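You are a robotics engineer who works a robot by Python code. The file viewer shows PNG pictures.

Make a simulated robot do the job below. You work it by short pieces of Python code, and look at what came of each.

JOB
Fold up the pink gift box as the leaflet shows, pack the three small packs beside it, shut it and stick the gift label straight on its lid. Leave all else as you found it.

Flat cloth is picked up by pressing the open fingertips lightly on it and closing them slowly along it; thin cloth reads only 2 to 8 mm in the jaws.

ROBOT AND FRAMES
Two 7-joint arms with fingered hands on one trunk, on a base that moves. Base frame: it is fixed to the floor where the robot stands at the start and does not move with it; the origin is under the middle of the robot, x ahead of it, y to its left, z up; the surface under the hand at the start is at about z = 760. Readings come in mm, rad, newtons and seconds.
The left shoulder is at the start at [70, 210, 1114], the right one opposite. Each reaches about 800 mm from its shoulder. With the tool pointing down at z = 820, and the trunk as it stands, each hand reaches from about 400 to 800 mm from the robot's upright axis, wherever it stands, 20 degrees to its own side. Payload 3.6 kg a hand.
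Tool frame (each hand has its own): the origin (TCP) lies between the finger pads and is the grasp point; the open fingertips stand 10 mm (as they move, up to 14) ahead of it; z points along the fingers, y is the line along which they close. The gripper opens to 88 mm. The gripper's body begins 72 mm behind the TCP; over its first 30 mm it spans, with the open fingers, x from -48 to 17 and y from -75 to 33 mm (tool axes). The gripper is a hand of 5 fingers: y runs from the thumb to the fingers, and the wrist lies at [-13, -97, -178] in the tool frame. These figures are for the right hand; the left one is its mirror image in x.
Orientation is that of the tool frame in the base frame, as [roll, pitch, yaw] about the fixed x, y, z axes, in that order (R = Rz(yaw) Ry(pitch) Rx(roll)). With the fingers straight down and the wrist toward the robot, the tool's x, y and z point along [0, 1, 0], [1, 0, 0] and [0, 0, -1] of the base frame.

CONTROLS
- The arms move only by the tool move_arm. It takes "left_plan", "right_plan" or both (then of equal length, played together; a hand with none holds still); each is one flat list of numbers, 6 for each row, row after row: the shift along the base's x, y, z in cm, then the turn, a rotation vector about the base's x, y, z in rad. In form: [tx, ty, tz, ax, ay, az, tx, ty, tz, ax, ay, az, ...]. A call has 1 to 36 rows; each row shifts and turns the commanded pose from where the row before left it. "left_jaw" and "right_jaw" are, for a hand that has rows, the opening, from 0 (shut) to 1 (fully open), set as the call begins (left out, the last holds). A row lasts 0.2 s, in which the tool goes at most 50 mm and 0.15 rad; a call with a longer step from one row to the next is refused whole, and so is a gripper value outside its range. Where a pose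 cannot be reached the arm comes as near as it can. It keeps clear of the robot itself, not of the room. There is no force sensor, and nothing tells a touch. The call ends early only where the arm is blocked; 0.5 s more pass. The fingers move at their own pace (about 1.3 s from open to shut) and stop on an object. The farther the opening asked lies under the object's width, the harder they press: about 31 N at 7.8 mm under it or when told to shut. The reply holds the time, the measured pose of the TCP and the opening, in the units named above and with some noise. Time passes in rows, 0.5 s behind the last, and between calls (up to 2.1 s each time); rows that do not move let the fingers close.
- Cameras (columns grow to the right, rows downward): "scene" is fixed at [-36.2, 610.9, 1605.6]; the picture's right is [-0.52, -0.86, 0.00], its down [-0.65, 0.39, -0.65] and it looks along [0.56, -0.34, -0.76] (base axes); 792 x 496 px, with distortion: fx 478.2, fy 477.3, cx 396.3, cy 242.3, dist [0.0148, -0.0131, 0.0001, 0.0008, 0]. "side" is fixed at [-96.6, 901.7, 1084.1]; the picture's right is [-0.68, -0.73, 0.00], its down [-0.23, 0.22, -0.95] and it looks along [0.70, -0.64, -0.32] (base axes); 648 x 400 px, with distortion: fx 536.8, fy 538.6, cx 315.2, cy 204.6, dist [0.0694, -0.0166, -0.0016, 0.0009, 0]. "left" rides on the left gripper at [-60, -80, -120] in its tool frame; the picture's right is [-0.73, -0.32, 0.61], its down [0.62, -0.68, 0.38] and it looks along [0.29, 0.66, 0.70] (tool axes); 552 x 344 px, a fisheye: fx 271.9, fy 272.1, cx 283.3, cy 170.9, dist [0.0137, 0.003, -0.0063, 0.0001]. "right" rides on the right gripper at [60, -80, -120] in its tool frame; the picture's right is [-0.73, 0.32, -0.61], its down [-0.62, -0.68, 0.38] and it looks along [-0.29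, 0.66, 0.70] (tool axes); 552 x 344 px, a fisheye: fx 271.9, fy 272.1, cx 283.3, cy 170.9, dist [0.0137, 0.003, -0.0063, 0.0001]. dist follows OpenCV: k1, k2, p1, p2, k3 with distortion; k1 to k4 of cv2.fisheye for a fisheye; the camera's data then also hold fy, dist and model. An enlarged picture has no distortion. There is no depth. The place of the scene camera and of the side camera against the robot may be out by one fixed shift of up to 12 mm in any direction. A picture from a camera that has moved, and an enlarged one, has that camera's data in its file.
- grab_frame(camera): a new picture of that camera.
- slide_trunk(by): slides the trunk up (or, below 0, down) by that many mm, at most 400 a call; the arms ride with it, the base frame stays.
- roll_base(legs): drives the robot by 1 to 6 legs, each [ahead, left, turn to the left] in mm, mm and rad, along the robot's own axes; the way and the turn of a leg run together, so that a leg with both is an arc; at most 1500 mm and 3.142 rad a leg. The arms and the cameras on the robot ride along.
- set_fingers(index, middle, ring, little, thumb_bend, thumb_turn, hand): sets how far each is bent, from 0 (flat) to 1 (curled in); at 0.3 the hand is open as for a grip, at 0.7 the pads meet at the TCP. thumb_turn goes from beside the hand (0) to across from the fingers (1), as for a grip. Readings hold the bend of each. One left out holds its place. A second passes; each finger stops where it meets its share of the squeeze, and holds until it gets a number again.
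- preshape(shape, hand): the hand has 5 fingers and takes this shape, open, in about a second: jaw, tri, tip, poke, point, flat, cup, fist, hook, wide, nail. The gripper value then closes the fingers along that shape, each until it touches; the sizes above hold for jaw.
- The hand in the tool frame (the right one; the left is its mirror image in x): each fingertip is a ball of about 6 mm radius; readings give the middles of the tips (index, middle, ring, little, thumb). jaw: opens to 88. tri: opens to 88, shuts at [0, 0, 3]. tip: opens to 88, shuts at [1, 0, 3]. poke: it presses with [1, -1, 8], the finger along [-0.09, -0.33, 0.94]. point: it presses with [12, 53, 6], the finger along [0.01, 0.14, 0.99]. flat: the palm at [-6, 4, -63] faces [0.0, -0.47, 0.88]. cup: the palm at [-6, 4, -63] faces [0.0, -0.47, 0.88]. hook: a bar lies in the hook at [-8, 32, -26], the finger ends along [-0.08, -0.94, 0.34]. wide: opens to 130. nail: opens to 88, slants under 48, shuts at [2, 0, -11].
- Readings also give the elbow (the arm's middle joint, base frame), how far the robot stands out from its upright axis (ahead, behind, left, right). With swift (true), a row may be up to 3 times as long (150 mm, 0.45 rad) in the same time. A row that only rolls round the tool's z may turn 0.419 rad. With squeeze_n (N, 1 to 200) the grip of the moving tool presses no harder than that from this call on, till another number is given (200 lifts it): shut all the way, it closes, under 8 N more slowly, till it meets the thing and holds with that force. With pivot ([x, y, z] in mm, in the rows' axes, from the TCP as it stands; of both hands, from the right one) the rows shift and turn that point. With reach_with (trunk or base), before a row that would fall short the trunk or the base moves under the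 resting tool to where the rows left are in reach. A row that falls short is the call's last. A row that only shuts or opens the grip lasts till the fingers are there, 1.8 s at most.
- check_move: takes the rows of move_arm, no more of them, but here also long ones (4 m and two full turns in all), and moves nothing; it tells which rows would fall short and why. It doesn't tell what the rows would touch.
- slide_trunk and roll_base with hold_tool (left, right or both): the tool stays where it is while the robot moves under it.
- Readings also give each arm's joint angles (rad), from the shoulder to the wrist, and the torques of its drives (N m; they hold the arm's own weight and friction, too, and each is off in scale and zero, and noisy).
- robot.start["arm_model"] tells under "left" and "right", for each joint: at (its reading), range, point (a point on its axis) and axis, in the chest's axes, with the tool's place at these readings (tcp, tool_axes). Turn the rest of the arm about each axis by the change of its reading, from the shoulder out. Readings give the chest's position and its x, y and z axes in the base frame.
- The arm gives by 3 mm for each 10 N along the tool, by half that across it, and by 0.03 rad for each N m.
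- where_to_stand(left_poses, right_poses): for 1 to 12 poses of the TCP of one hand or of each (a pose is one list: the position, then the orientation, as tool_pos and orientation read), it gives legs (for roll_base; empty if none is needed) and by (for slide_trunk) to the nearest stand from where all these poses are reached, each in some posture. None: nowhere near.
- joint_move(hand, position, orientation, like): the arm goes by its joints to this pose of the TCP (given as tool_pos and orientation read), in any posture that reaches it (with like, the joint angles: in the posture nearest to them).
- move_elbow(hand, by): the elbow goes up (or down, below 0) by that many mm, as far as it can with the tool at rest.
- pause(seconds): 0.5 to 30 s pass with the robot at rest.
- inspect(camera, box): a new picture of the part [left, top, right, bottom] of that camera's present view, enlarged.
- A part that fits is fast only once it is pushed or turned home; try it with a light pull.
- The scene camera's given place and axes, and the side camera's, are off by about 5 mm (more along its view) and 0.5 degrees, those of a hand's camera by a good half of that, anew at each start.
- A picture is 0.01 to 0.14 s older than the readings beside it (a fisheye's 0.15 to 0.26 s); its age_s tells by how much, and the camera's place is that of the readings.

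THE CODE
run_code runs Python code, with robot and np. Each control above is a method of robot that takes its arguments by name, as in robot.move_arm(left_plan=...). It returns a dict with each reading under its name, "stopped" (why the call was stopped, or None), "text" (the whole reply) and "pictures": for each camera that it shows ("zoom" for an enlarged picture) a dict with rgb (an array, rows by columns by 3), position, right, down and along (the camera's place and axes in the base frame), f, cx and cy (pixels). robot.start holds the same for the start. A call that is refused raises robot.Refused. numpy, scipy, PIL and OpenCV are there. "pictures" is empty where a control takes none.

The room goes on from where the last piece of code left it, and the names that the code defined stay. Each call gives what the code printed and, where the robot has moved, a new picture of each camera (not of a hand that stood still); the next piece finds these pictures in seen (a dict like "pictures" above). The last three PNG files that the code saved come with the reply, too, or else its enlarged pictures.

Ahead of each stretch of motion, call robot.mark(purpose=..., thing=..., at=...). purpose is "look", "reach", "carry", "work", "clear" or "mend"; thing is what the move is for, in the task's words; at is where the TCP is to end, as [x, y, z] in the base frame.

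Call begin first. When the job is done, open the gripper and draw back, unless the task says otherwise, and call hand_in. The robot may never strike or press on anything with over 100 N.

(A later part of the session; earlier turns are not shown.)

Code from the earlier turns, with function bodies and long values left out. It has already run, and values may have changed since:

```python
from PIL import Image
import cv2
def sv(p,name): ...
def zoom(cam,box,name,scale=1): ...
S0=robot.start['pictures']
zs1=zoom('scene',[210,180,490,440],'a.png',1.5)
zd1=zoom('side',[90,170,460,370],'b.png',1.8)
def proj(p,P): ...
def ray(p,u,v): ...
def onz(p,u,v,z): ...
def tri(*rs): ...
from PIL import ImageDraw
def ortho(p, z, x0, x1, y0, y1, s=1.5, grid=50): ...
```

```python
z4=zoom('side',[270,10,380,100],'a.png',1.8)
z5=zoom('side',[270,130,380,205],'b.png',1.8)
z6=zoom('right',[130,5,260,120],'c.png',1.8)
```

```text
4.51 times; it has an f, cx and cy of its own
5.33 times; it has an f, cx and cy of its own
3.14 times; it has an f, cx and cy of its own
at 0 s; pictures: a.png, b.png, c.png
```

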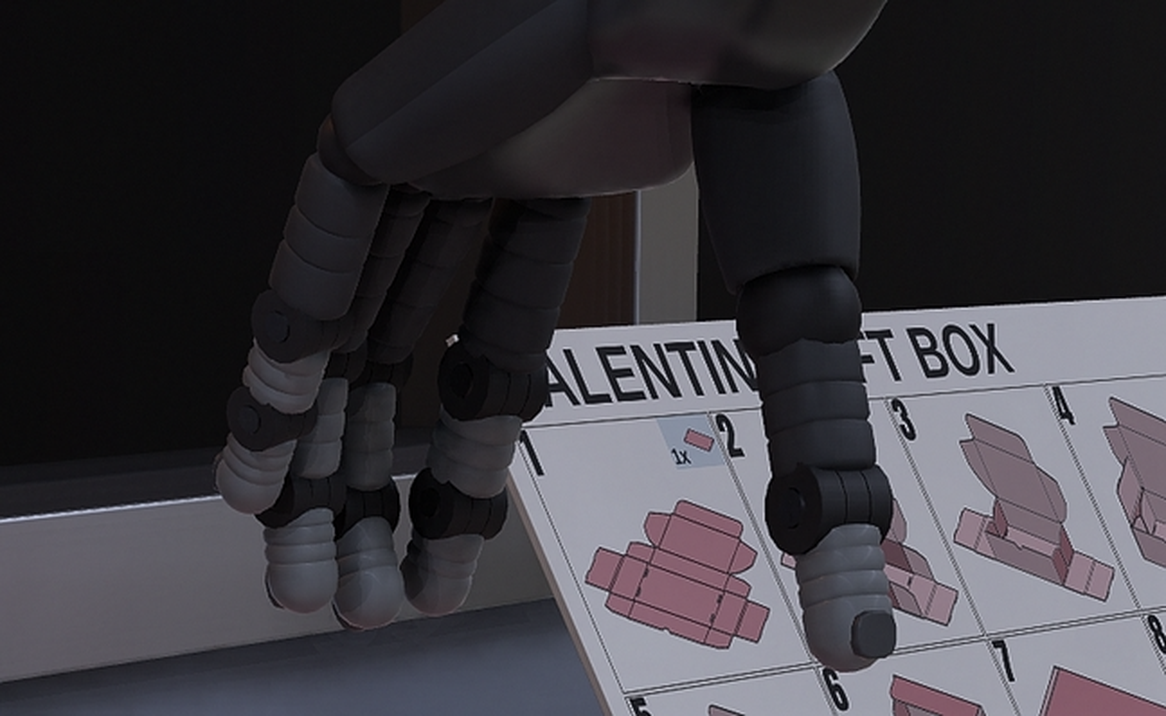

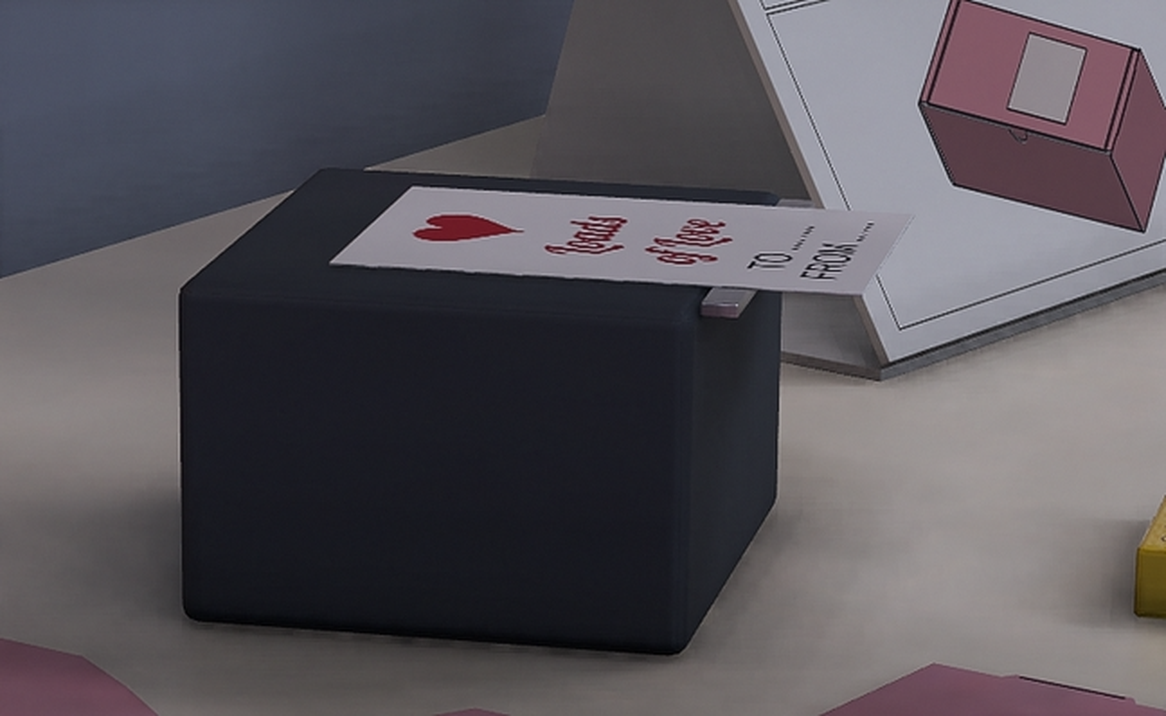

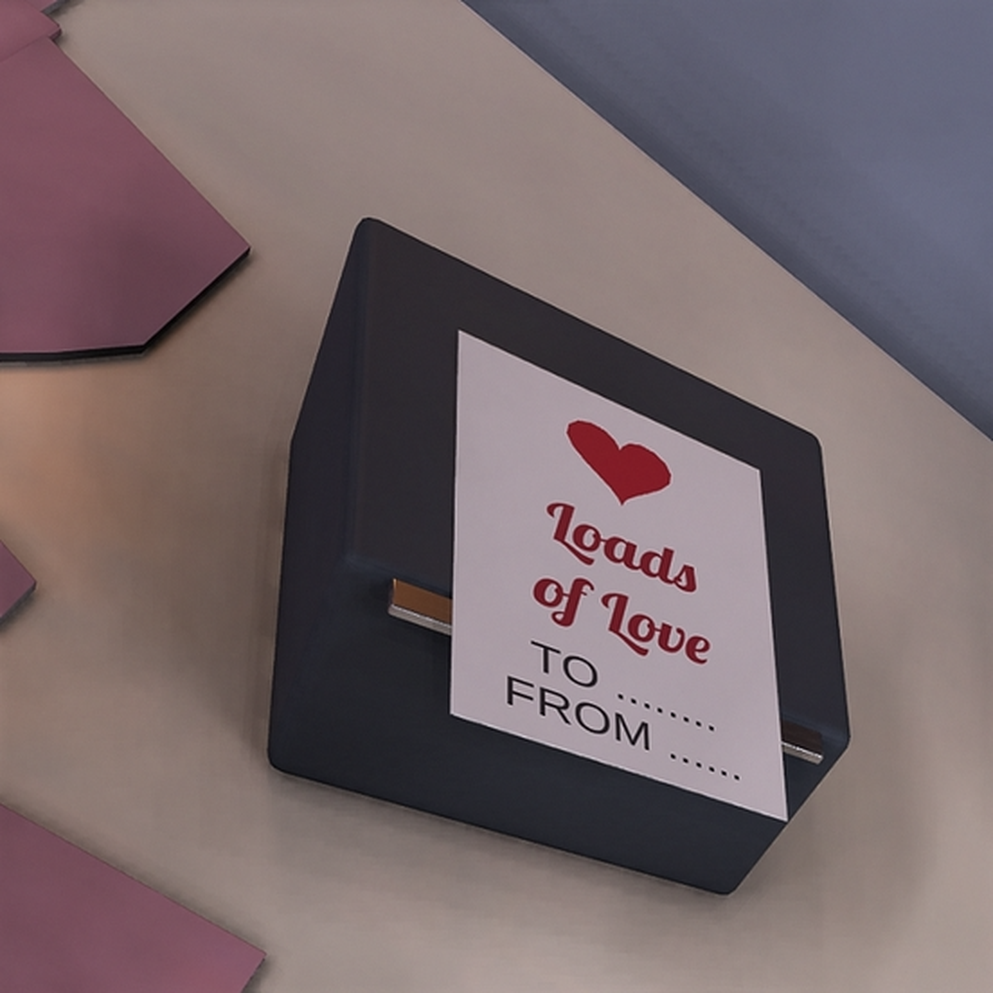

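```python
def tiles(cam,box,n=(2,2),ov=0.12):
    l,t,r,b=box; out=[]
    w=(r-l)/n[0];h=(b-t)/n[1]
    W,H={'scene':(792,496),'side':(648,400),'left':(552,344),'right':(552,344)}[cam]
    for i in range(n[0]):
        for j in range(n[1]):
            bb=[int(max(0,l+w*(i-ov))),int(max(0,t+h*(j-ov))),int(min(W,l+w*(i+1+ov))),int(min(H,t+h*(j+1+ov)))]
            out.append(robot.inspect(camera=cam,box=bb)['pictures']['zoom'])
    return out
def ortho_f(ps,O,U,V,u0,u1,v0,v1,s=2,grid=50,corr=None):
    # plane O+u*U+v*V ; picture up=+u, left=+v
    H=int((u1-u0)*s);W=int((v1-v0)*s)
    uu=u1-(np.arange(H)+.5)/s;vv=v1-(np.arange(W)+.5)/s
    VV,UU=np.meshgrid(vv,uu)
    P=np.array(O)+UU.reshape(-1,1)*np.array(U)+VV.reshape(-1,1)*np.array(V)
    out=np.zeros((H,W,3),np.uint8);best=np.full((H,W),1e9)
    for p in ps:
        uv=np.nan_to_num(proj(p,P),nan=-1e4).astype(np.float32)
        h,w=p['rgb'].shape[:2]
        m=np.maximum(abs(uv[:,0]-w/2)/(w/2),abs(uv[:,1]-h/2)/(h/2)).reshape(H,W)
        im=cv2.remap(p['rgb'],uv[:,0].reshape(H,W),uv[:,1].reshape(H,W),cv2.INTER_CUBIC)
        k=(m<best)&(m<1);out[k]=im[k];best[k]=m[k]
    im=Image.fromarray(out);d=ImageDraw.Draw(im,'RGBA')
    if grid:
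        for x in range(int(np.ceil(u0/grid))*grid,int(u1)+1,grid):
            v=(u1-x)*s;d.line([0,v,W,v],fill=(0,255,255,60));d.text((2,v-11),str(x),fill=(0,0,255,255))
        for y in range(int(np.ceil(v0/grid))*grid,int(v1)+1,grid):
            u=(v1-y)*s;d.line([u,0,u,H],fill=(0,255,255,60));d.text((u+2,2),str(y),fill=(0,0,255,255))
    return im
T_scene=tiles('scene',[210,180,490,440],(3,3))
T_side=tiles('side',[95,185,455,365],(4,2))
T_right=tiles('right',[0,0,260,300],(2,3))
T_left=tiles('left',[230,50,552,344],(3,3))
a=np.radians(12.4);U=np.array([np.cos(a),np.sin(a),0]);V=np.array([-np.sin(a),np.cos(a),0]);O=np.array([448,388,762.])
ortho_f(T_scene,O,U,V,-170,400,-300,300,2).save('a.png')
ortho_f(T_left,O,U,V,-170,400,-300,300,2).save('b.png')
ortho_f(T_right,O,U,V,-170,400,-600,0,2).save('c.png')
```

```text
at 0 s; pictures: a.png, b.png, c.png
```

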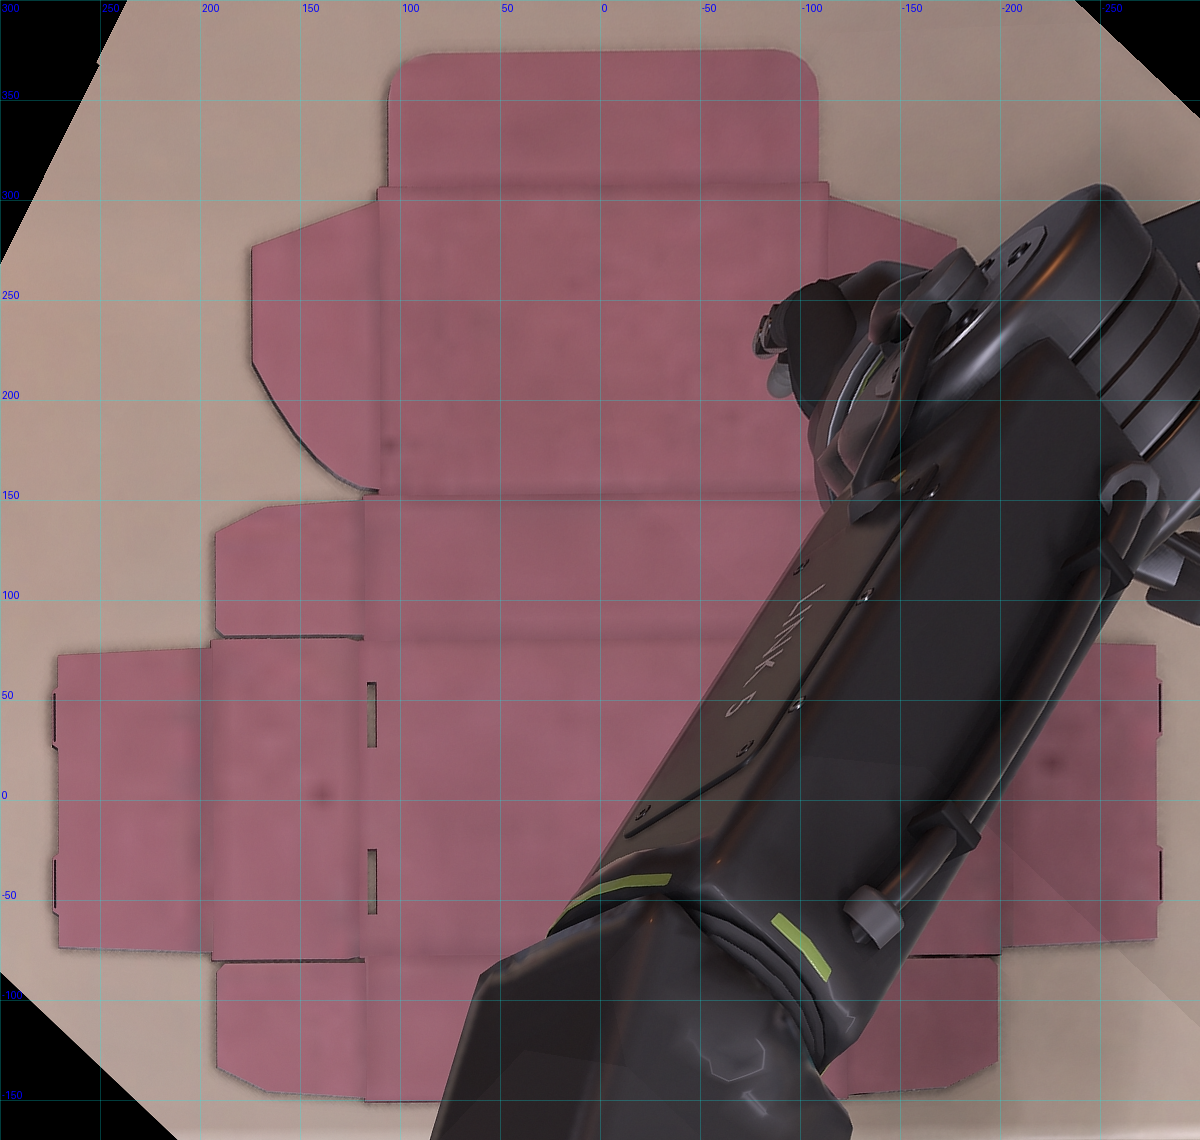

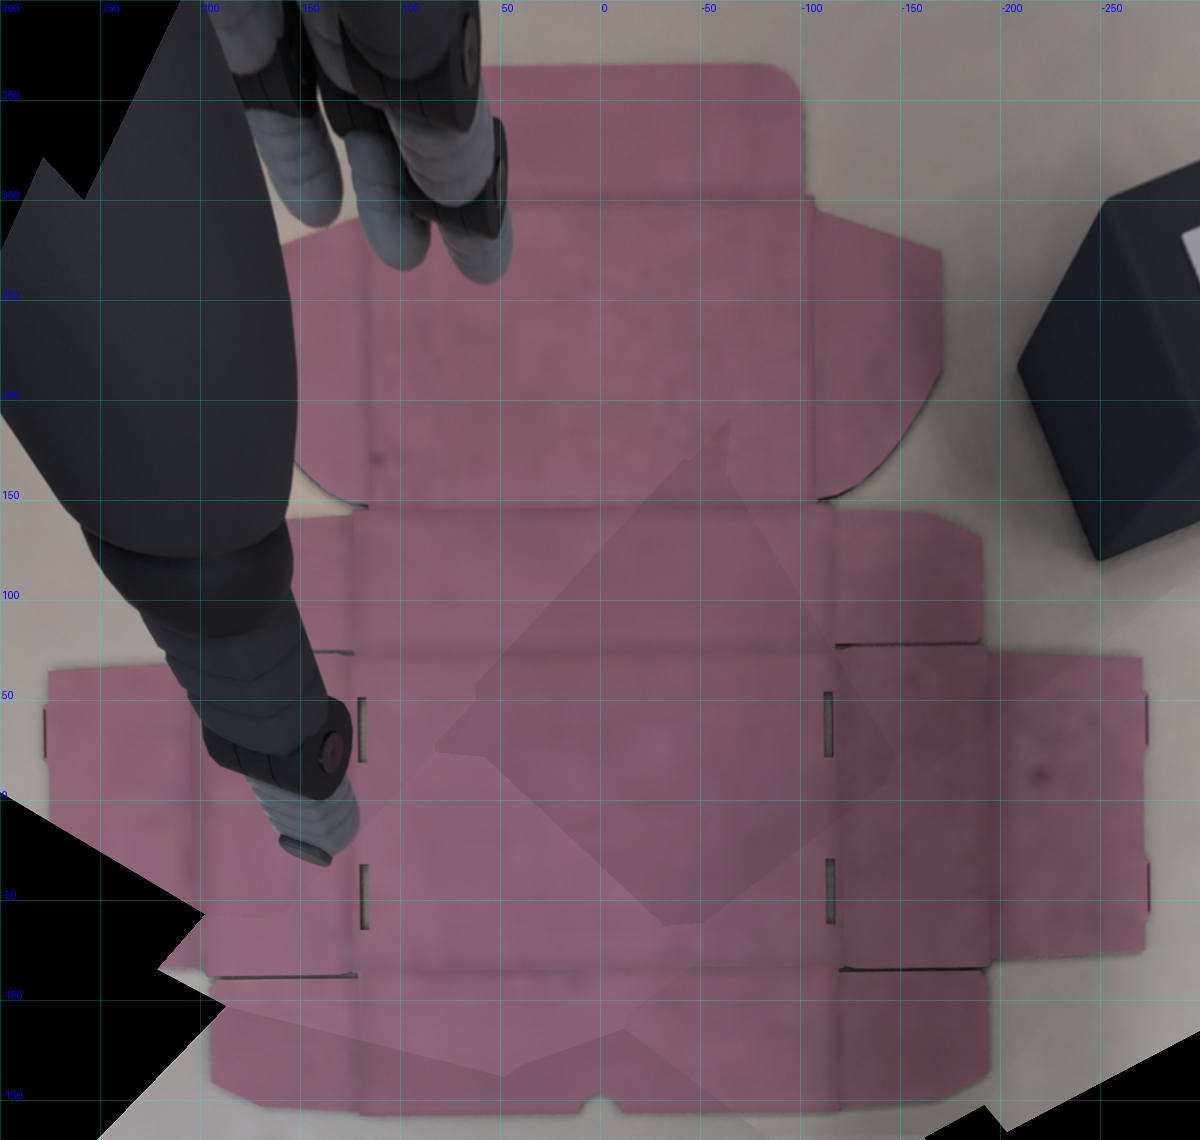

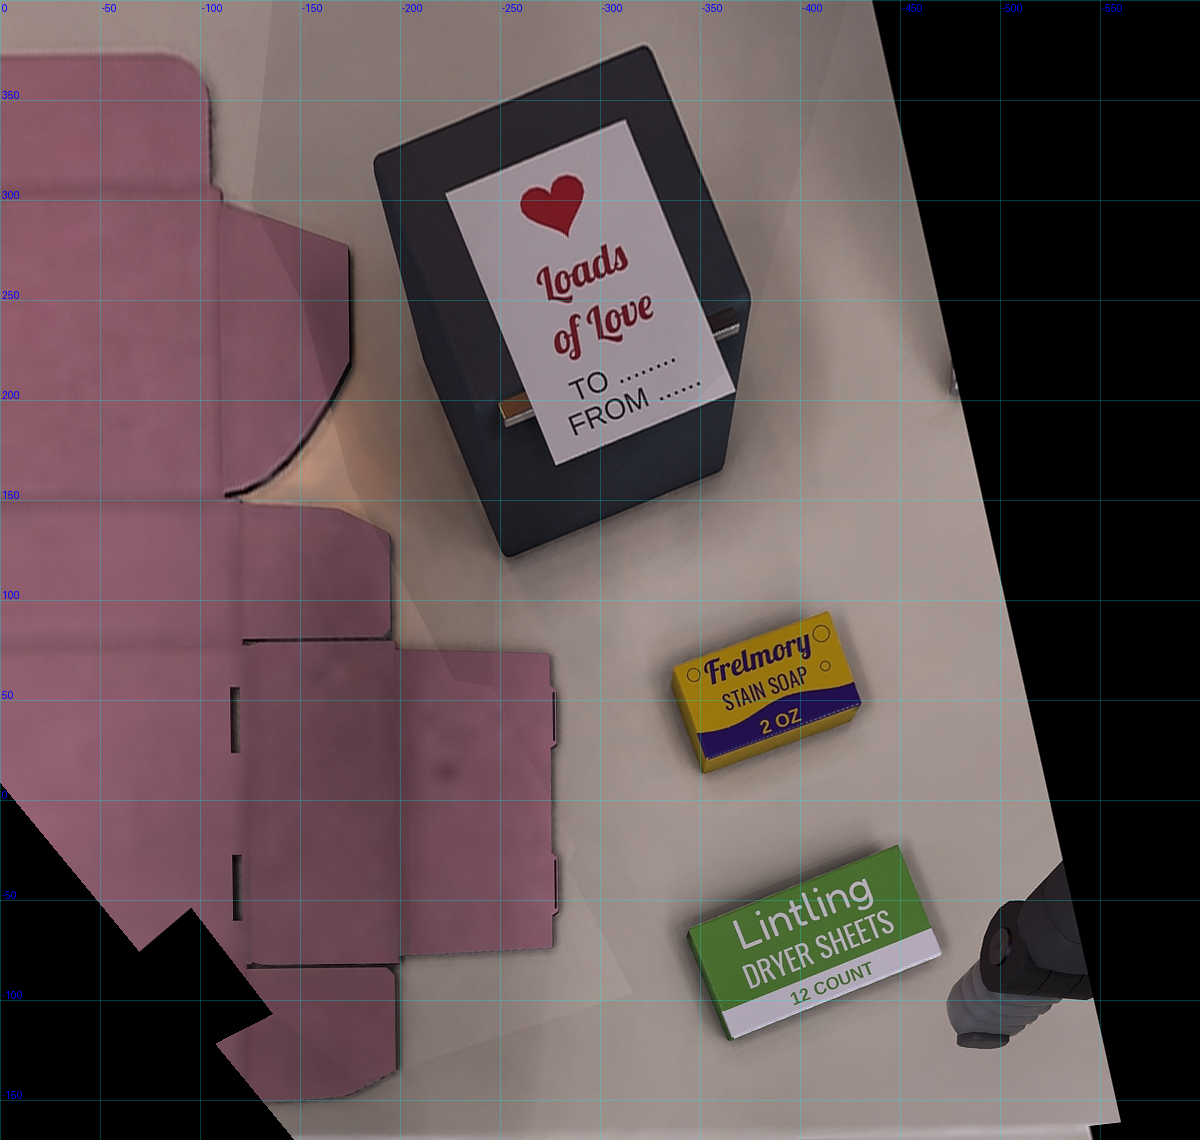

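```python
T_sc_all=tiles('scene',[100,60,680,496],(3,3))
ortho_f(T_sc_all,O,U,V,-350,520,-950,450,0.9,grid=100).save('a.png')
zr=zoom('right',[215,255,295,325],'b.png',1.4)
zr2=zoom('right',[275,125,365,200],'c.png',1.4)
```

```text
6.06 times; it has an f, cx and cy of its own
5.91 times; it has an f, cx and cy of its own
at 0 s; pictures: a.png, b.png, c.png
```

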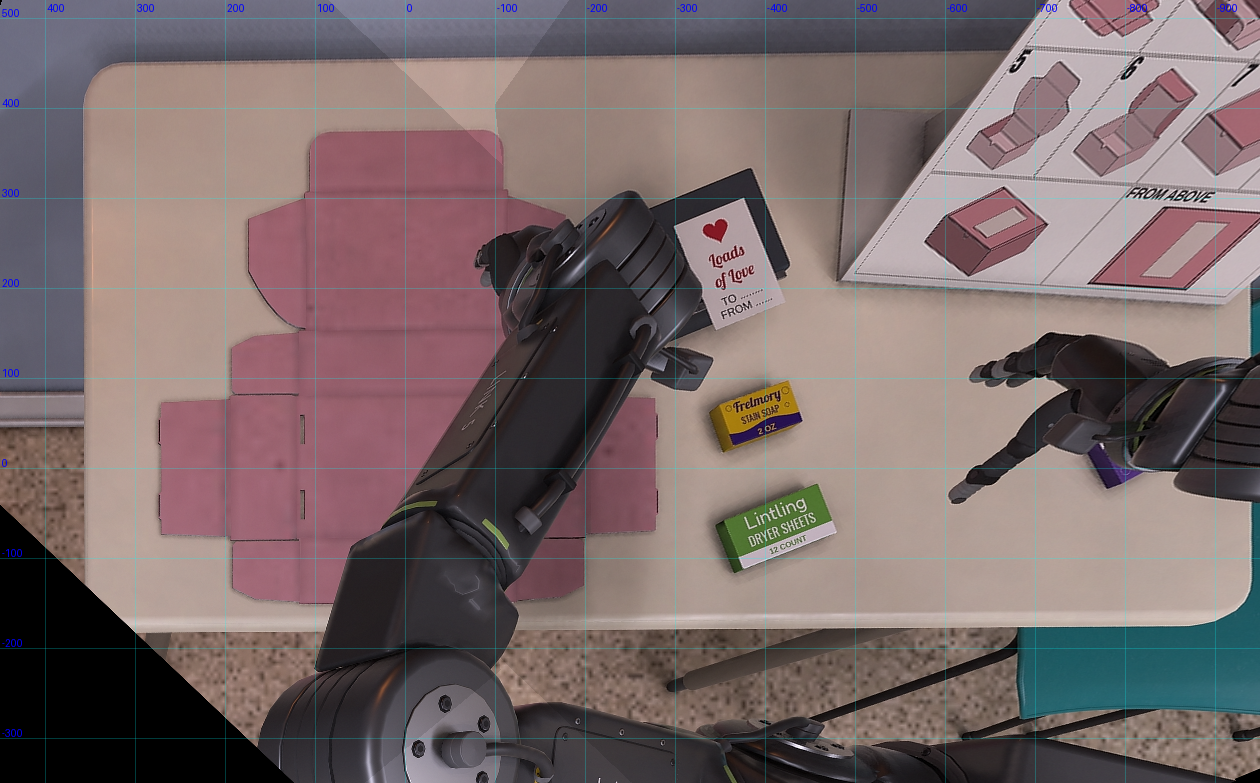

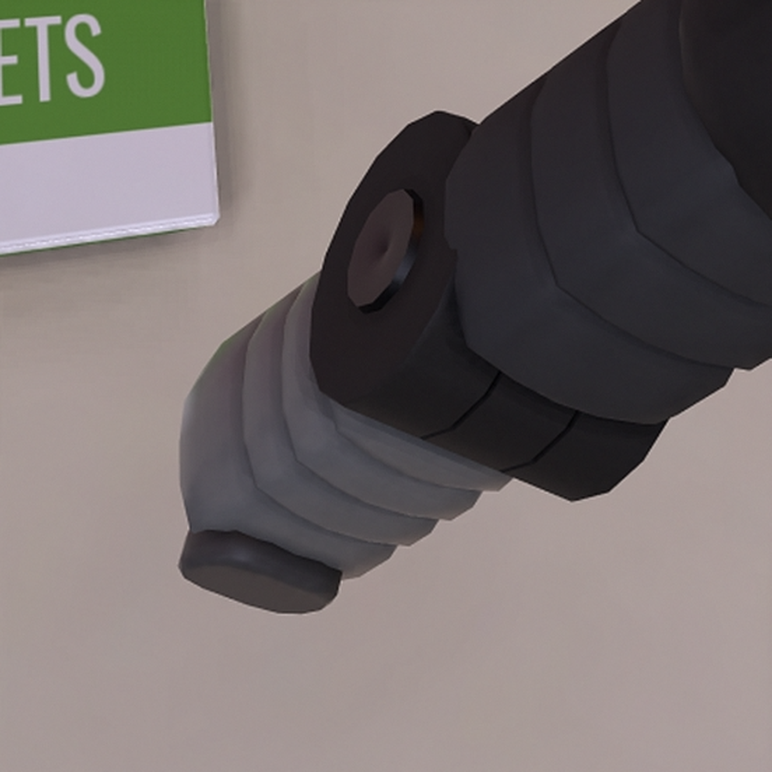

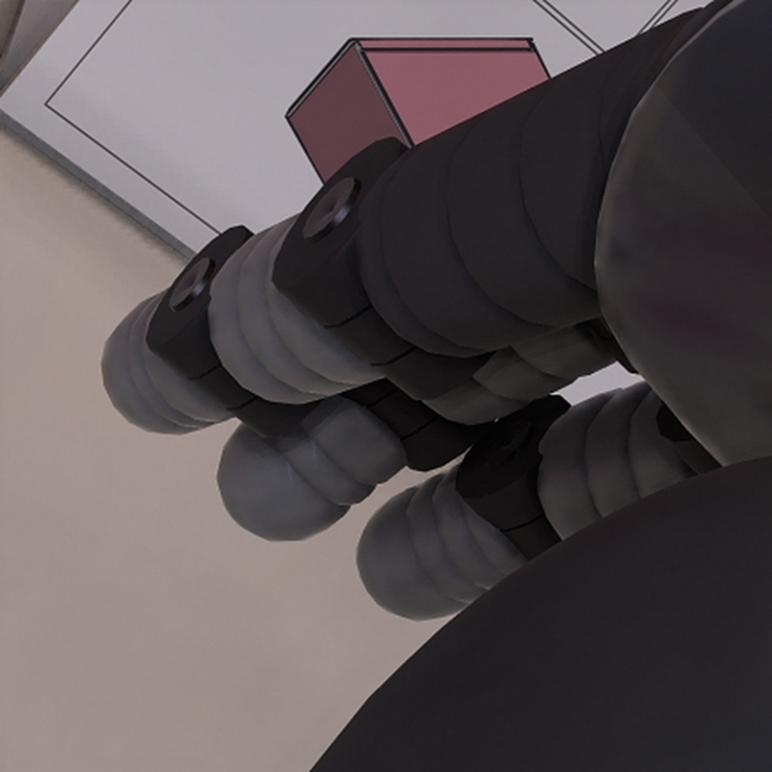

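```python
from scipy.spatial.transform import Rotation as Rot, Slerp
from scipy.optimize import least_squares
np.set_printoptions(precision=1,suppress=True,linewidth=150)
AM=robot.start['arm_model']
def rv(v): return Rot.from_rotvec(v).as_matrix()
def fk(hand,q,pts=False):
    m=AM[hand];R=np.eye(3);t=np.zeros(3);P=[]
    for i in range(7):
        ax=np.array(m['axis'][i]);p=np.array(m['point'][i])
        P.append(R@p+t)
        Ri=rv(ax/np.linalg.norm(ax)*(q[i]-m['at'][i])); ti=p-Ri@p
        t=R@ti+t;R=R@Ri
    pos=R@np.array(m['tcp'])+t;Rt=R@np.array(m['tool_axes']).T
    return (pos,Rt,P) if pts else (pos,Rt)
def ik(hand,pos,R,q0=None,tries=1,seed=0):
    # chest frame
    m=AM[hand];rg=np.array(m['range']);lo=rg[:,0]+.02;hi=rg[:,1]-.02
    rng=np.random.default_rng(seed);out=[]
    for k in range(tries):
        qs=np.clip(np.array(m['at']) if q0 is None else np.array(q0),lo+1e-3,hi-1e-3) if k==0 else rng.uniform(lo,hi)
        def f(q):
            p,Rr=fk(hand,q)
            pen=np.maximum(0,abs(q-(lo+hi)/2)-((hi-lo)/2-0.3))
            return np.r_[(p-pos),200*Rot.from_matrix(R@Rr.T).as_rotvec(),0.3*(q-qs),3*pen]
        s=least_squares(f,qs,bounds=(lo,hi),max_nfev=60)
        e=np.linalg.norm(s.fun[:6]);marg=np.min(np.minimum(s.x-rg[:,0],rg[:,1]-s.x))
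        out.append((e,marg,s.x))
    return out
def Rz(a): return rv([0,0,np.radians(a)])
def Ry(a): return rv([0,np.radians(a),0])
def Rx(a): return rv([np.radians(a),0,0])
R0=np.array([[0,1,0],[1,0,0],[0,0,-1.]]).T
def ori(yaw=0,pitch=0,roll=0):
    # box frame. pitch>0: fingers swing ahead (wrist goes down); roll about the hand's forward axis (+: top leans to the right)
    return Rz(yaw)@Rx(roll)@Ry(-pitch)@R0
def test(hand,p,R,stand=(-580,-20),dz=0,tries=4):
    pc=np.array(p,float)-np.array([stand[0],stand[1],354+dz])
    o=ik(hand,pc,R,tries=tries);o.sort(key=lambda a:(round(a[0]/2),-a[1]))
    e,m,q=o[0];el=fk(hand,q,True)[2][3]+np.array([stand[0],stand[1],354+dz])
    return f"e={e:.0f} m={m:.2f} q={np.round(q,2).tolist()} el={el.round(0)}"
C=[('right',[-135,-50,20],ori(0,20)),('right',[-135,-50,35],ori(10,45)),('left',[10,70,10],ori(-60,0)),('left',[0,260,20],ori(-90,20)),('left',[0,260,35],ori(-90,45)),('left',[115,180,20],ori(-90,20)),('left',[160,150,20],ori(-70,20)),('left',[130,100,90],ori(-90,0,-70)),('right',[0,-260,20],ori(90,20)),('right',[0,-115,30],ori(90,0)),('right',[150,-330,70],ori(20,75))]
for st,dz in [((-580,-20),0),((-520,-10),0),((-520,-10),-80),((-480,-10),0)]:
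    print(st,dz)
    for h,p,R in C: print('  ',h,p,test(h,p,R,st,dz,3))
```

```text
(-580, -20) 0
   right [-135, -50, 20] e=0 m=0.22 q=[-0.08, -0.0, -0.61, 2.11, 2.56, 1.19, -2.58] el=[-513. -214.   46.]
   right [-135, -50, 35] e=0 m=0.28 q=[0.32, 0.57, -1.24, 2.09, -0.9, -1.14, 1.43] el=[-417. -374.   98.]
   left [10, 70, 10] e=0 m=0.40 q=[0.92, 0.49, -1.02, 1.29, 1.27, -1.01, -0.5] el=[-278.  312.  197.]
   left [0, 260, 20] e=9 m=0.02 q=[1.36, 0.59, -2.18, 0.53, 0.0, 1.39, 1.06] el=[-254.  340.  283.]
   left [0, 260, 35] e=45 m=0.02 q=[1.17, 0.76, -1.75, 0.68, -0.0, 1.39, 1.04] el=[-290.  379.  256.]
   left [115, 180, 20] e=60 m=0.14 q=[1.31, 0.28, -2.16, 0.19, 0.03, 1.27, 1.16] el=[-225.  252.  263.]
   left [160, 150, 20] e=52 m=0.16 q=[1.31, 0.22, -2.28, 0.19, 0.26, 0.97, 1.34] el=[-223.  234.  259.]
   left [130, 100, 90] e=191 m=0.02 q=[1.5, 0.23, -2.27, 0.43, -0.0, 1.39, 2.23] el=[-210.  237.  315.]
   right [0, -260, 20] e=0 m=0.07 q=[1.39, 0.54, -2.26, 0.58, 0.08, 1.35, 1.08] el=[-245. -369.  287.]
   right [0, -115, 30] e=0 m=0.42 q=[1.35, 0.48, -1.67, 1.06, 2.12, -1.0, -1.23] el=[-234. -347.  288.]
   right [150, -330, 70] e=8 m=0.16 q=[0.92, 0.37, -1.01, 0.2, -2.6, -1.05, -2.57] el=[-269. -321.  187.]
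(-520, -10) 0
   right [-135, -50, 20] e=0 m=0.24 q=[-0.28, 0.05, -0.66, 2.27, 2.47, 1.17, -2.57] el=[-513. -218.   52.]
   right [-135, -50, 35] e=0 m=0.28 q=[0.1, 0.61, -1.2, 2.22, -1.06, -1.14, 1.39] el=[-415. -374.   89.]
   left [10, 70, 10] e=0 m=0.46 q=[0.89, 0.64, -1.13, 1.6, 1.19, -0.95, -0.25] el=[-241.  360.  200.]
   left [0, 260, 20] e=0 m=0.24 q=[1.5, 0.82, -2.27, 1.03, -0.03, 1.17, 1.04] el=[-228.  407.  321.]
   left [0, 260, 35] e=21 m=0.02 q=[1.15, 0.88, -1.76, 0.9, -0.0, 1.39, 1.0] el=[-256.  417.  261.]
   left [115, 180, 20] e=19 m=0.02 q=[1.29, 0.3, -2.13, 0.22, 0.01, 1.39, 1.17] el=[-168.  267.  258.]
   left [160, 150, 20] e=10 m=0.16 q=[1.16, 0.22, -0.75, 0.2, 1.85, -1.18, -1.67] el=[-165.  247.  253.]
   left [130, 100, 90] e=156 m=0.02 q=[1.52, 0.27, -2.28, 0.59, -0.0, 1.39, 2.23] el=[-152.  259.  322.]
   right [0, -260, 20] e=0 m=0.30 q=[1.52, 0.81, -2.27, 1.1, -0.04, 1.1, 1.06] el=[-225. -428.  324.]
   right [0, -115, 30] e=0 m=0.54 q=[1.35, 0.68, -1.71, 1.44, 2.01, -0.87, -1.06] el=[-202. -391.  295.]
   right [150, -330, 70] e=0 m=0.29 q=[0.98, 0.75, -1.76, 0.86, 1.4, 1.13, 0.18] el=[-252. -410.  214.]
(-520, -10) -80
   right [-135, -50, 20] e=0 m=0.02 q=[-0.21, -0.12, -0.67, 2.45, 2.47, 1.39, -2.83] el=[-492. -167.  -27.]
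   right [-135, -50, 35] e=0 m=0.05 q=[0.01, 0.51, -1.01, 2.46, 2.26, 1.15, -2.13] el=[-433. -350.   -6.]
   left [10, 70, 10] e=0 m=0.32 q=[1.02, 0.68, -1.09, 1.72, 1.26, -1.09, -0.16] el=[-228.  371.  152.]
   left [0, 260, 20] e=0 m=0.24 q=[1.71, 0.92, -2.27, 1.21, -0.14, 1.17, 1.21] el=[-248.  429.  286.]
   left [0, 260, 35] e=12 m=0.02 q=[1.32, 0.98, -1.8, 1.06, 0.0, 1.39, 1.13] el=[-266.  438.  221.]
   left [115, 180, 20] e=8 m=0.02 q=[1.49, 0.4, -2.17, 0.43, 0.0, 1.39, 1.28] el=[-162.  295.  234.]
   left [160, 150, 20] e=0 m=0.30 q=[1.52, 0.36, -2.27, 0.52, 0.16, 1.05, 1.45] el=[-159.  287.  243.]
   left [130, 100, 90] e=154 m=0.02 q=[1.64, 0.34, -2.22, 0.71, -0.0, 1.39, 2.35] el=[-155.  279.  280.]
   right [0, -260, 20] e=0 m=0.30 q=[1.73, 0.91, -2.27, 1.27, -0.14, 1.11, 1.24] el=[-245. -450.  288.]
   right [0, -115, 30] e=0 m=0.43 q=[1.5, 0.72, -1.68, 1.54, 2.04, -0.98, -0.94] el=[-204. -403.  253.]
   right [150, -330, 70] e=0 m=0.31 q=[1.34, 0.9, -2.11, 1.21, 1.65, 1.11, 0.04] el=[-251. -446.  212.]
(-480, -10) 0
   right [-135, -50, 20] e=0 m=0.16 q=[-0.39, 0.09, -0.73, 2.35, 2.37, 1.16, -2.52] el=[-508. -230.   61.]
   right [-135, -50, 35] e=0 m=0.24 q=[-0.04, 0.61, -1.2, 2.28, 1.96, 1.13, -1.77] el=[-412. -375.   87.]
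   left [10, 70, 10] e=0 m=0.46 q=[0.82, 0.71, -1.13, 1.78, 1.11, -0.96, -0.14] el=[-221.  380.  195.]
   left [0, 260, 20] e=0 m=0.30 q=[1.55, 0.96, -2.26, 1.27, -0.12, 1.06, 1.05] el=[-218.  437.  332.]
   left [0, 260, 35] e=10 m=0.02 q=[1.13, 0.97, -1.78, 1.04, 0.0, 1.39, 0.96] el=[-237.  436.  266.]
   left [115, 180, 20] e=0 m=0.12 q=[1.39, 0.44, -2.26, 0.55, 0.1, 1.29, 1.12] el=[-133.  309.  285.]
   left [160, 150, 20] e=0 m=0.31 q=[0.95, 0.45, -0.81, 0.76, 1.86, -1.1, -1.4] el=[-168.  313.  206.]
   left [130, 100, 90] e=135 m=0.02 q=[1.55, 0.31, -2.3, 0.71, -0.0, 1.39, 2.22] el=[-114.  270.  329.]
   right [0, -260, 20] e=0 m=0.31 q=[1.55, 0.95, -2.25, 1.33, -0.13, 0.99, 1.09] el=[-215. -458.  332.]
   right [0, -115, 30] e=0 m=0.59 q=[1.33, 0.77, -1.7, 1.65, 1.89, -0.83, -0.92] el=[-180. -415.  293.]
   right [150, -330, 70] e=0 m=0.29 q=[0.92, 0.89, -1.7, 1.11, 1.39, 1.13, 0.05] el=[-243. -442.  222.]
at 0 s; pictures: none, as the robot has not moved
```

```python
HD=13.0; OW=np.array([444,387,760.]); RW=Rz(HD); U,V=RW[:,0],RW[:,1]; WZ=np.array([0,0,1.])
def w2b(p): return OW+np.asarray(p,float)@RW.T
def b2w(p): return (np.asarray(p,float)-OW)@RW
def eul(o): return Rot.from_euler('xyz',o).as_matrix()
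LOG=[];last=robot.start
def meas(h,r=None):
    r=r or last
    return b2w(r[h+'_tool_pos']),RW.T@eul(r[h+'_orientation'])
def tips(h,r=None):
    r=r or last; p,R=meas(h,r); return p+np.array(r[h+'_fingertips'])@R.T
CMD={}
def sync(*hs):
    for h in hs or ('left','right'): CMD[h]=meas(h)
def rec(r):
    global last
    last=r;LOG.append({k:v for k,v in r.items() if k!='pictures'})
    if r.get('stopped'): print('STOPPED',r['stopped'])
    return r
def stand():
    x,y,h=last['robot x, y, heading']; p=b2w([x,y,0]); return p[0],p[1],np.degrees(h)-HD
def leg_to(u,v,hd=0):
    x,y,h=last['robot x, y, heading'];t=w2b([u,v,0]);th=np.radians(hd+HD)-h
    d=np.array([[np.cos(h),np.sin(h)],[-np.sin(h),np.cos(h)]])@(t[:2]-[x,y])
    if abs(th)>1e-4:
        M=np.array([[np.sin(th),-(1-np.cos(th))],[1-np.cos(th),np.sin(th)]])/th; d=np.linalg.solve(M,d)
    return [float(d[0]),float(d[1]),float(th)]
def mark(purpose,thing,p): robot.mark(purpose=purpose,thing=thing,at=[float(x) for x in w2b(p)])
lg=leg_to(-550,-10);print(lg)
mark('reach','pink gift box',[-103,-20,220])
r=rec(robot.roll_base(legs=[lg]));print(r['text']);sync();print(stand(),meas('left')[0],meas('right')[0])
```

```text
[-58.53458100604072, 263.36012127573343, 0.22789280275926285]
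t: 2.7
left_tool_pos: [207.2, 742.9, 1015.6]
left_orientation: [-3.141, 0.0, 1.805]
left_grip_width: 87.7
left_shape: jaw
left_bend: [0.3, 0.3, 0.3, 0.3, 0.3, 0.97]
left_fingertips: [[-4.4, 48.6, 2.4], [9.9, 49.7, 3.1], [22.8, 49.8, -0.3], [36.3, 48.5, -16.0], [0.2, -49.5, 0.4]]
left_joint angles: [0.531, 2.056, -0.513, 2.213, 1.646, -0.791, 0.508]
left_joint torques: [3.53, 8.1, 5.55, -1.81, -0.1, 0.51, -0.01]
left_elbow: [-179.7, 740.8, 1242.8]
right_tool_pos: [343.2, 358.3, 980.0]
right_orientation: [-3.14, 0.002, 1.803]
right_grip_width: 87.6
right_shape: jaw
right_bend: [0.3, 0.3, 0.3, 0.3, 0.3, 0.97]
right_fingertips: [[4.6, 48.6, 2.8], [-8.5, 50.2, 3.8], [-23.2, 49.5, -0.7], [-35.6, 48.5, -16.3], [-0.2, -50.7, 0.7]]
right_joint angles: [1.983, 0.401, -1.815, 2.136, 1.204, -1.412, 1.792]
right_joint torques: [11.14, -0.93, 5.5, -2.78, -0.33, -0.07, 0.06]
right_elbow: [311.0, 47.5, 1222.9]
trunk travel left (down, up): [-650.0, 290.0]
robot x, y, heading: [-93.1, 260.0, 0.236]
stands out: [510.0, 267.0, 563.0, 366.0]
chest position: [-89.6, 261.1, 1113.5]
chest axes: [[0.9725, 0.233, -0.0021], [-0.233, 0.9725, -0.0008], [0.0018, 0.0012, 1.0]]
(np.float64(-551.9029456978207), np.float64(-2.9237869396349634), np.float64(0.5218039650874271)) [-150.7  400.   255.6] [-104.7   -5.3  220. ]
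at 3 s; pictures: scene, right, left, side
```

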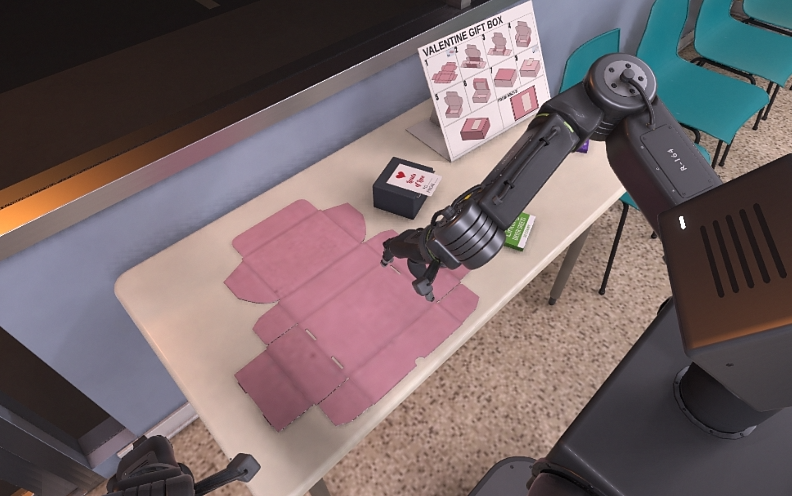

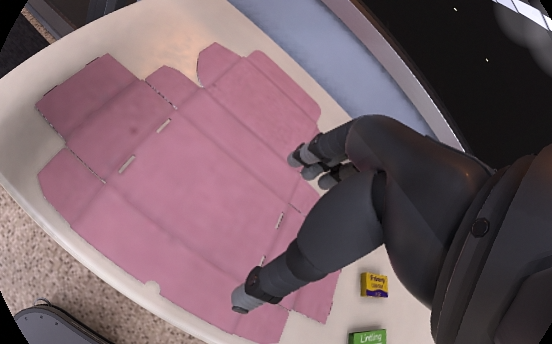

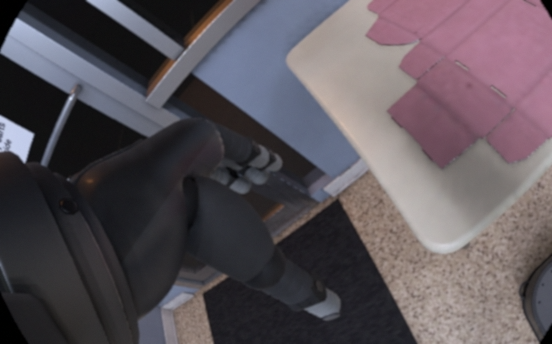

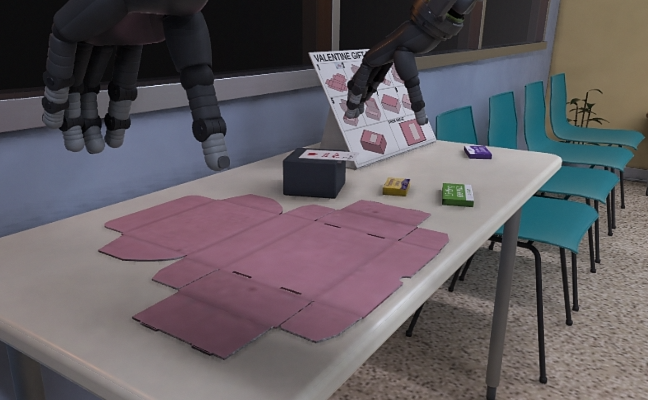

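```python
from scipy.ndimage import map_coordinates, gaussian_filter
T_right2=tiles('right',[20,30,350,344],(3,3))
T_left2=tiles('left',[355,0,552,175],(2,2))
T_scene2=tiles('scene',[210,180,490,440],(3,3))
# edges (u0,v0,u1,v1) on the left half; outward normal computed from an inside point
ED=[((-20,274.5),(20,274.5),(0,250)),((76.7,206),(73.3,270),(0,240)),((-76.7,206),(-73.3,270),(0,240)),
((-128,195.5),(-89,195.5),(-110,160)),((128,195.5),(89,195.5),(110,160)),((-148.7,128),(-146.3,164),(-110,160)),((148,140),(146.3,164),(110,160)),
((-144.5,171),(-135,192),(-110,160)),((144.5,171),(135,192),(110,160)),((223,176),(272,176),(240,140)),((297,120),(278.5,172),(240,140)),((374,2),(374,80),(340,40)),((312,107.5),(348,107.5),(340,40))]
SMP=[]
for k,(a,b,c) in enumerate(ED):
    a,b,c=map(lambda x:np.array(x,float),(a,b,c));d=(b-a)/np.linalg.norm(b-a);n=np.array([d[1],-d[0]])
    if n@(c-a)>0:n=-n
    for t in np.linspace(0,1,5):
        for s in (1,-1): SMP.append((k,t,(a+t*(b-a))*[1,s],n*[1,s]))
def pinkness(rgb):
    f=rgb.astype(float);return gaussian_filter((f[...,0]-f[...,1])/(f[...,0]+f[...,1]+10),0.8)
def find_edges(ps,rng=11,off=(0,0)):
    obs=[];pk=[pinkness(p['rgb']) for p in ps]
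    for i,(k,t,P,n) in enumerate(SMP):
        ss=np.arange(-rng,rng,.1);Q=w2b(np.c_[P[0]+off[0]+ss*n[0],P[1]+off[1]+ss*n[1],np.full(len(ss),3.)])
        best=None
        for j,p in enumerate(ps):
            uv=proj(p,Q);h,w=p['rgb'].shape[:2]
            m=max(abs(uv[:,0]-w/2).max()/(w/2),abs(uv[:,1]-h/2).max()/(h/2))
            if m<.98 and (best is None or m<best[0]):best=(m,j,uv)
        if best is None: continue
        m,j,uv=best;pr=map_coordinates(pk[j],[uv[:,1],uv[:,0]],order=1)
        hi=np.median(pr[:20]);lo=np.median(pr[-20:]);br=ps[j]['rgb'][int(uv[-1,1]),int(uv[-1,0])].mean()
        if hi<.12 or hi-lo<.07 or br<80: continue
        q=np.argmax(pr<(hi+lo)/2+.15*(hi-lo))
        if q<10: continue
        obs.append((i,ps[j],uv[q]))
    return obs
VIEWS=[('scene',find_edges(T_scene2)),('side',find_edges(T_side,14,(-3,16))),('left',find_edges(T_left)),('right',find_edges(T_right)),('left',find_edges(T_left2)),('right',find_edges(T_right2))]
print([len(v[1]) for v in VIEWS])
im=[]
zA=zoom('side',[30,80,260,180],'a.png',1.6)
zB=zoom('side',[330,70,440,135],'b.png',1.6)
zC=zoom('scene',[370,240,450,310],'c.png',1.4)
```

```text
[115, 120, 90, 80, 105, 101]
2.87 times; it has an f, cx and cy of its own
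5.92 times; it has an f, cx and cy of its own
7.11 times; it has an f, cx and cy of its own
at 3 s; pictures: a.png, b.png, c.png
```

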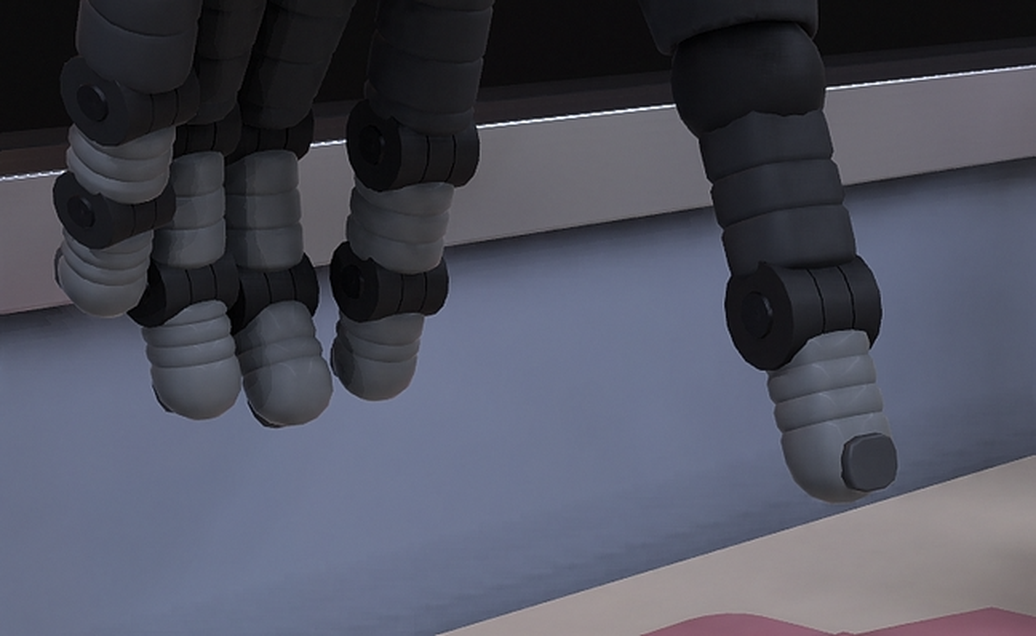

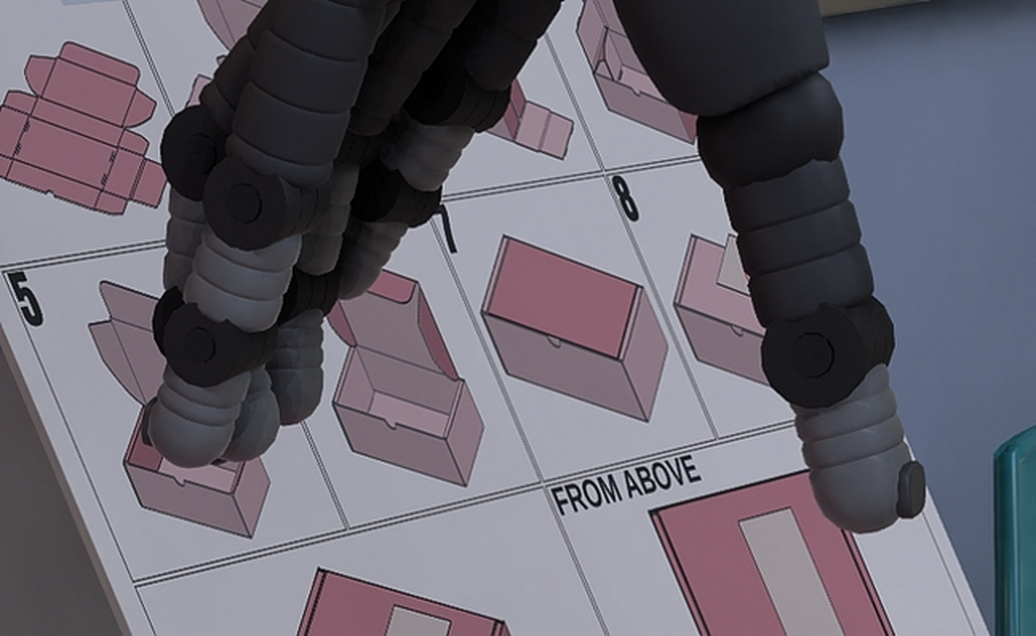

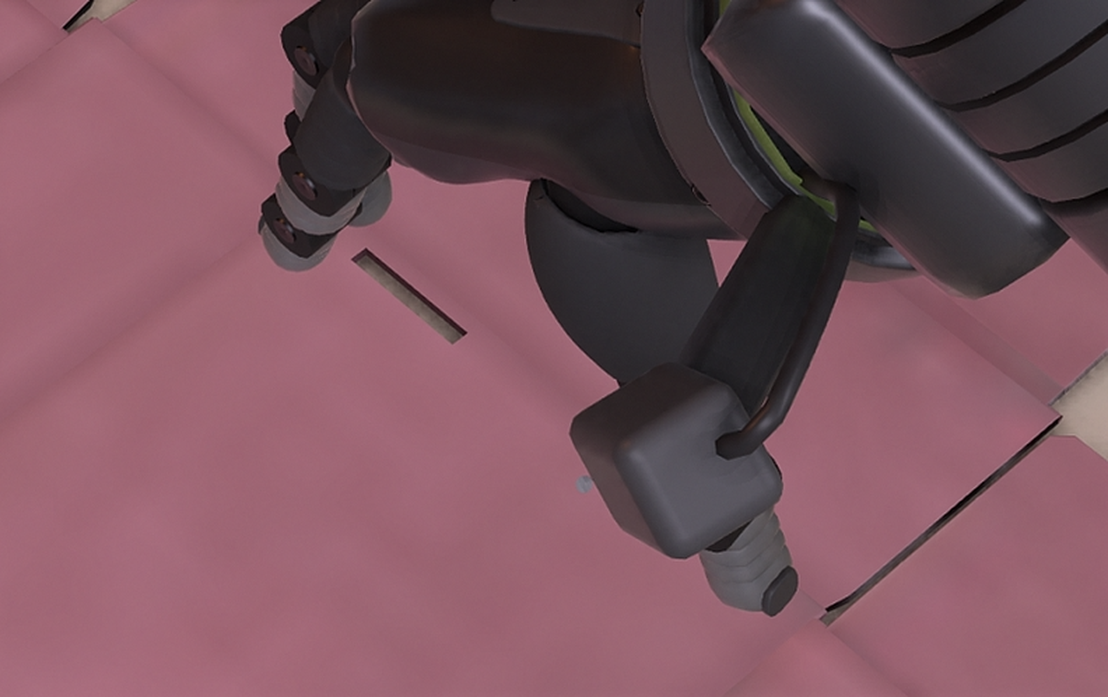

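```python
def px(x,y,s): return ((x+.5)/s-.5,(y+.5)/s-.5)
tl=w2b(tips('left'));tr=w2b(tips('right'));tl0=w2b(tips('left',robot.start))
PTS=[('side',zA,px(*q,1.6),tl[i],.8) for i,q in enumerate([(375,358),(288,382),(196,374),(102,272),(836,447)])]
PTS+=[('side',zB,px(192,424,1.6),tr[0],.8),('side',zB,px(858,478,1.6),tr[4],.8),('scene',zC,px(297,233,1.4),tr[0],.8),('scene',zC,px(748,566,1.4),tr[4],.8)]
PTS+=[('side',z4,px(*q,1.8),tl0[i],.8) for i,q in enumerate([(438,581),(367,594),(301,577),(249,481),(848,624)])]
tr0=w2b(tips('right',robot.start))
PTS+=[('right',zr,px(297,462,1.4),tr0[4],.8),('right',zr2,px(172,363,1.4),tr0[0],.8),('right',zr2,px(283,476,1.4),tr0[1],.8),('right',zr2,px(420,556,1.4),tr0[2],.8)]
def camR(p): return np.array([p['right'],p['down'],p['along']]).T
def cray(p,uv):
    o,d=ray(p,*uv);R=camR(p);return o,R,R.T@d
OBS=[(vi,cam,i)+cray(p,uv) for vi,(cam,ob) in enumerate(VIEWS) for i,p,uv in ob]
POB=[(cam,)+cray(p,uv)+(X,s) for cam,p,uv,X,s in PTS]
CI={'scene':0,'side':1,'left':2,'right':3}
oO=np.array([o[3] for o in OBS]);oR=np.array([o[4] for o in OBS]);oD=np.array([o[5] for o in OBS]);oC=np.array([CI[o[1]] for o in OBS]);oV=np.array([o[0] for o in OBS])
sK=np.array([SMP[o[2]][0] for o in OBS]);sT=np.array([SMP[o[2]][1] for o in OBS]);sP=np.array([SMP[o[2]][2] for o in OBS]);sN=np.array([SMP[o[2]][3] for o in OBS])
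def res(x,split=False):
    C=x[:24].reshape(4,6);bp=x[24:28];eo=x[28:28+2*len(ED)].reshape(-1,2);vw=x[28+2*len(ED):].reshape(6,6)
    c=C[oC]+vw[oV]
    o=oO+np.einsum('nij,nj->ni',oR,c[:,:3]);d=np.einsum('nij,nj->ni',oR,Rot.from_rotvec(np.radians(c[:,3:])).apply(oD))
    X=o+d*((763+bp[3]-o[:,2])/d[:,2])[:,None];Pw=(b2w(X)-[bp[0],bp[1],0])@Rz(bp[2])
    e=((Pw[:,:2]-sP)*sN).sum(1)-(eo[sK,0]*(1-sT)+eo[sK,1]*sT)
    pe=[]
    for cam,o,R,d,X,s in POB:
        c=C[CI[cam]];oo=o+R@c[:3];dd=R@rv(np.radians(c[3:]))@d;pe+=list(np.cross(X-oo,dd)/s)
    pr=np.r_[(C[:2,:3]/6).ravel(),(C[:2,3:]/.4).ravel(),(C[2:,:3]/2).ravel(),(C[2:,3:]/.25).ravel(),(eo/2).ravel(),(vw[2:,:3]/.4).ravel(),(vw[2:,3:]/.08).ravel(),vw[:2].ravel()*1e3]
    if split: return e,np.array(pe)
    return np.r_[e/1.0,pe,pr]
sol=least_squares(res,np.zeros(28+2*len(ED)+36),loss='soft_l1')
x=sol.x;np.set_printoptions(precision=2)
print(x[:24].reshape(4,6),x[24:28]);print(x[28:28+2*len(ED)].reshape(-1,2).T)
e,pe=res(x,True);print([np.median(abs(e[oV==k])).round(2) for k in range(6)],np.linalg.norm(pe.reshape(-1,3),axis=1))
cov=np.linalg.inv(sol.jac.T@sol.jac);print(np.sqrt(np.diag(cov))[24:28])
```

```text
[[12.94  0.6  -5.14 -0.26 -0.71 -0.05]
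 [ 8.7  -3.6  -4.72  0.14  0.15 -0.31]
 [ 0.3  -1.82 -0.65 -0.04 -0.12 -0.02]
 [-1.71 -2.1  -2.58 -0.1  -0.04 -0.14]] [ 0.13  1.61  0.11 -0.43]
[[-0.48 -0.8  -0.67 -1.09 -0.7   0.75  0.51  1.1   1.16 -0.    0.47 -0.21 -0.15]
 [-0.6  -0.11 -0.01 -0.84 -1.07  0.43  0.58  0.26  0.2   0.26  0.43 -0.34 -0.02]]
[np.float64(0.1), np.float64(0.14), np.float64(0.13), np.float64(0.21), np.float64(0.15), np.float64(0.12)] [1.29 0.54 1.51 1.38 0.36 1.42 2.53 1.3  0.63 1.36 1.23 0.95 0.97 1.91 1.05 0.83 1.97 0.85]
[0.94 0.63 0.07 0.53]
at 3 s; pictures: none, as the robot has not moved
```

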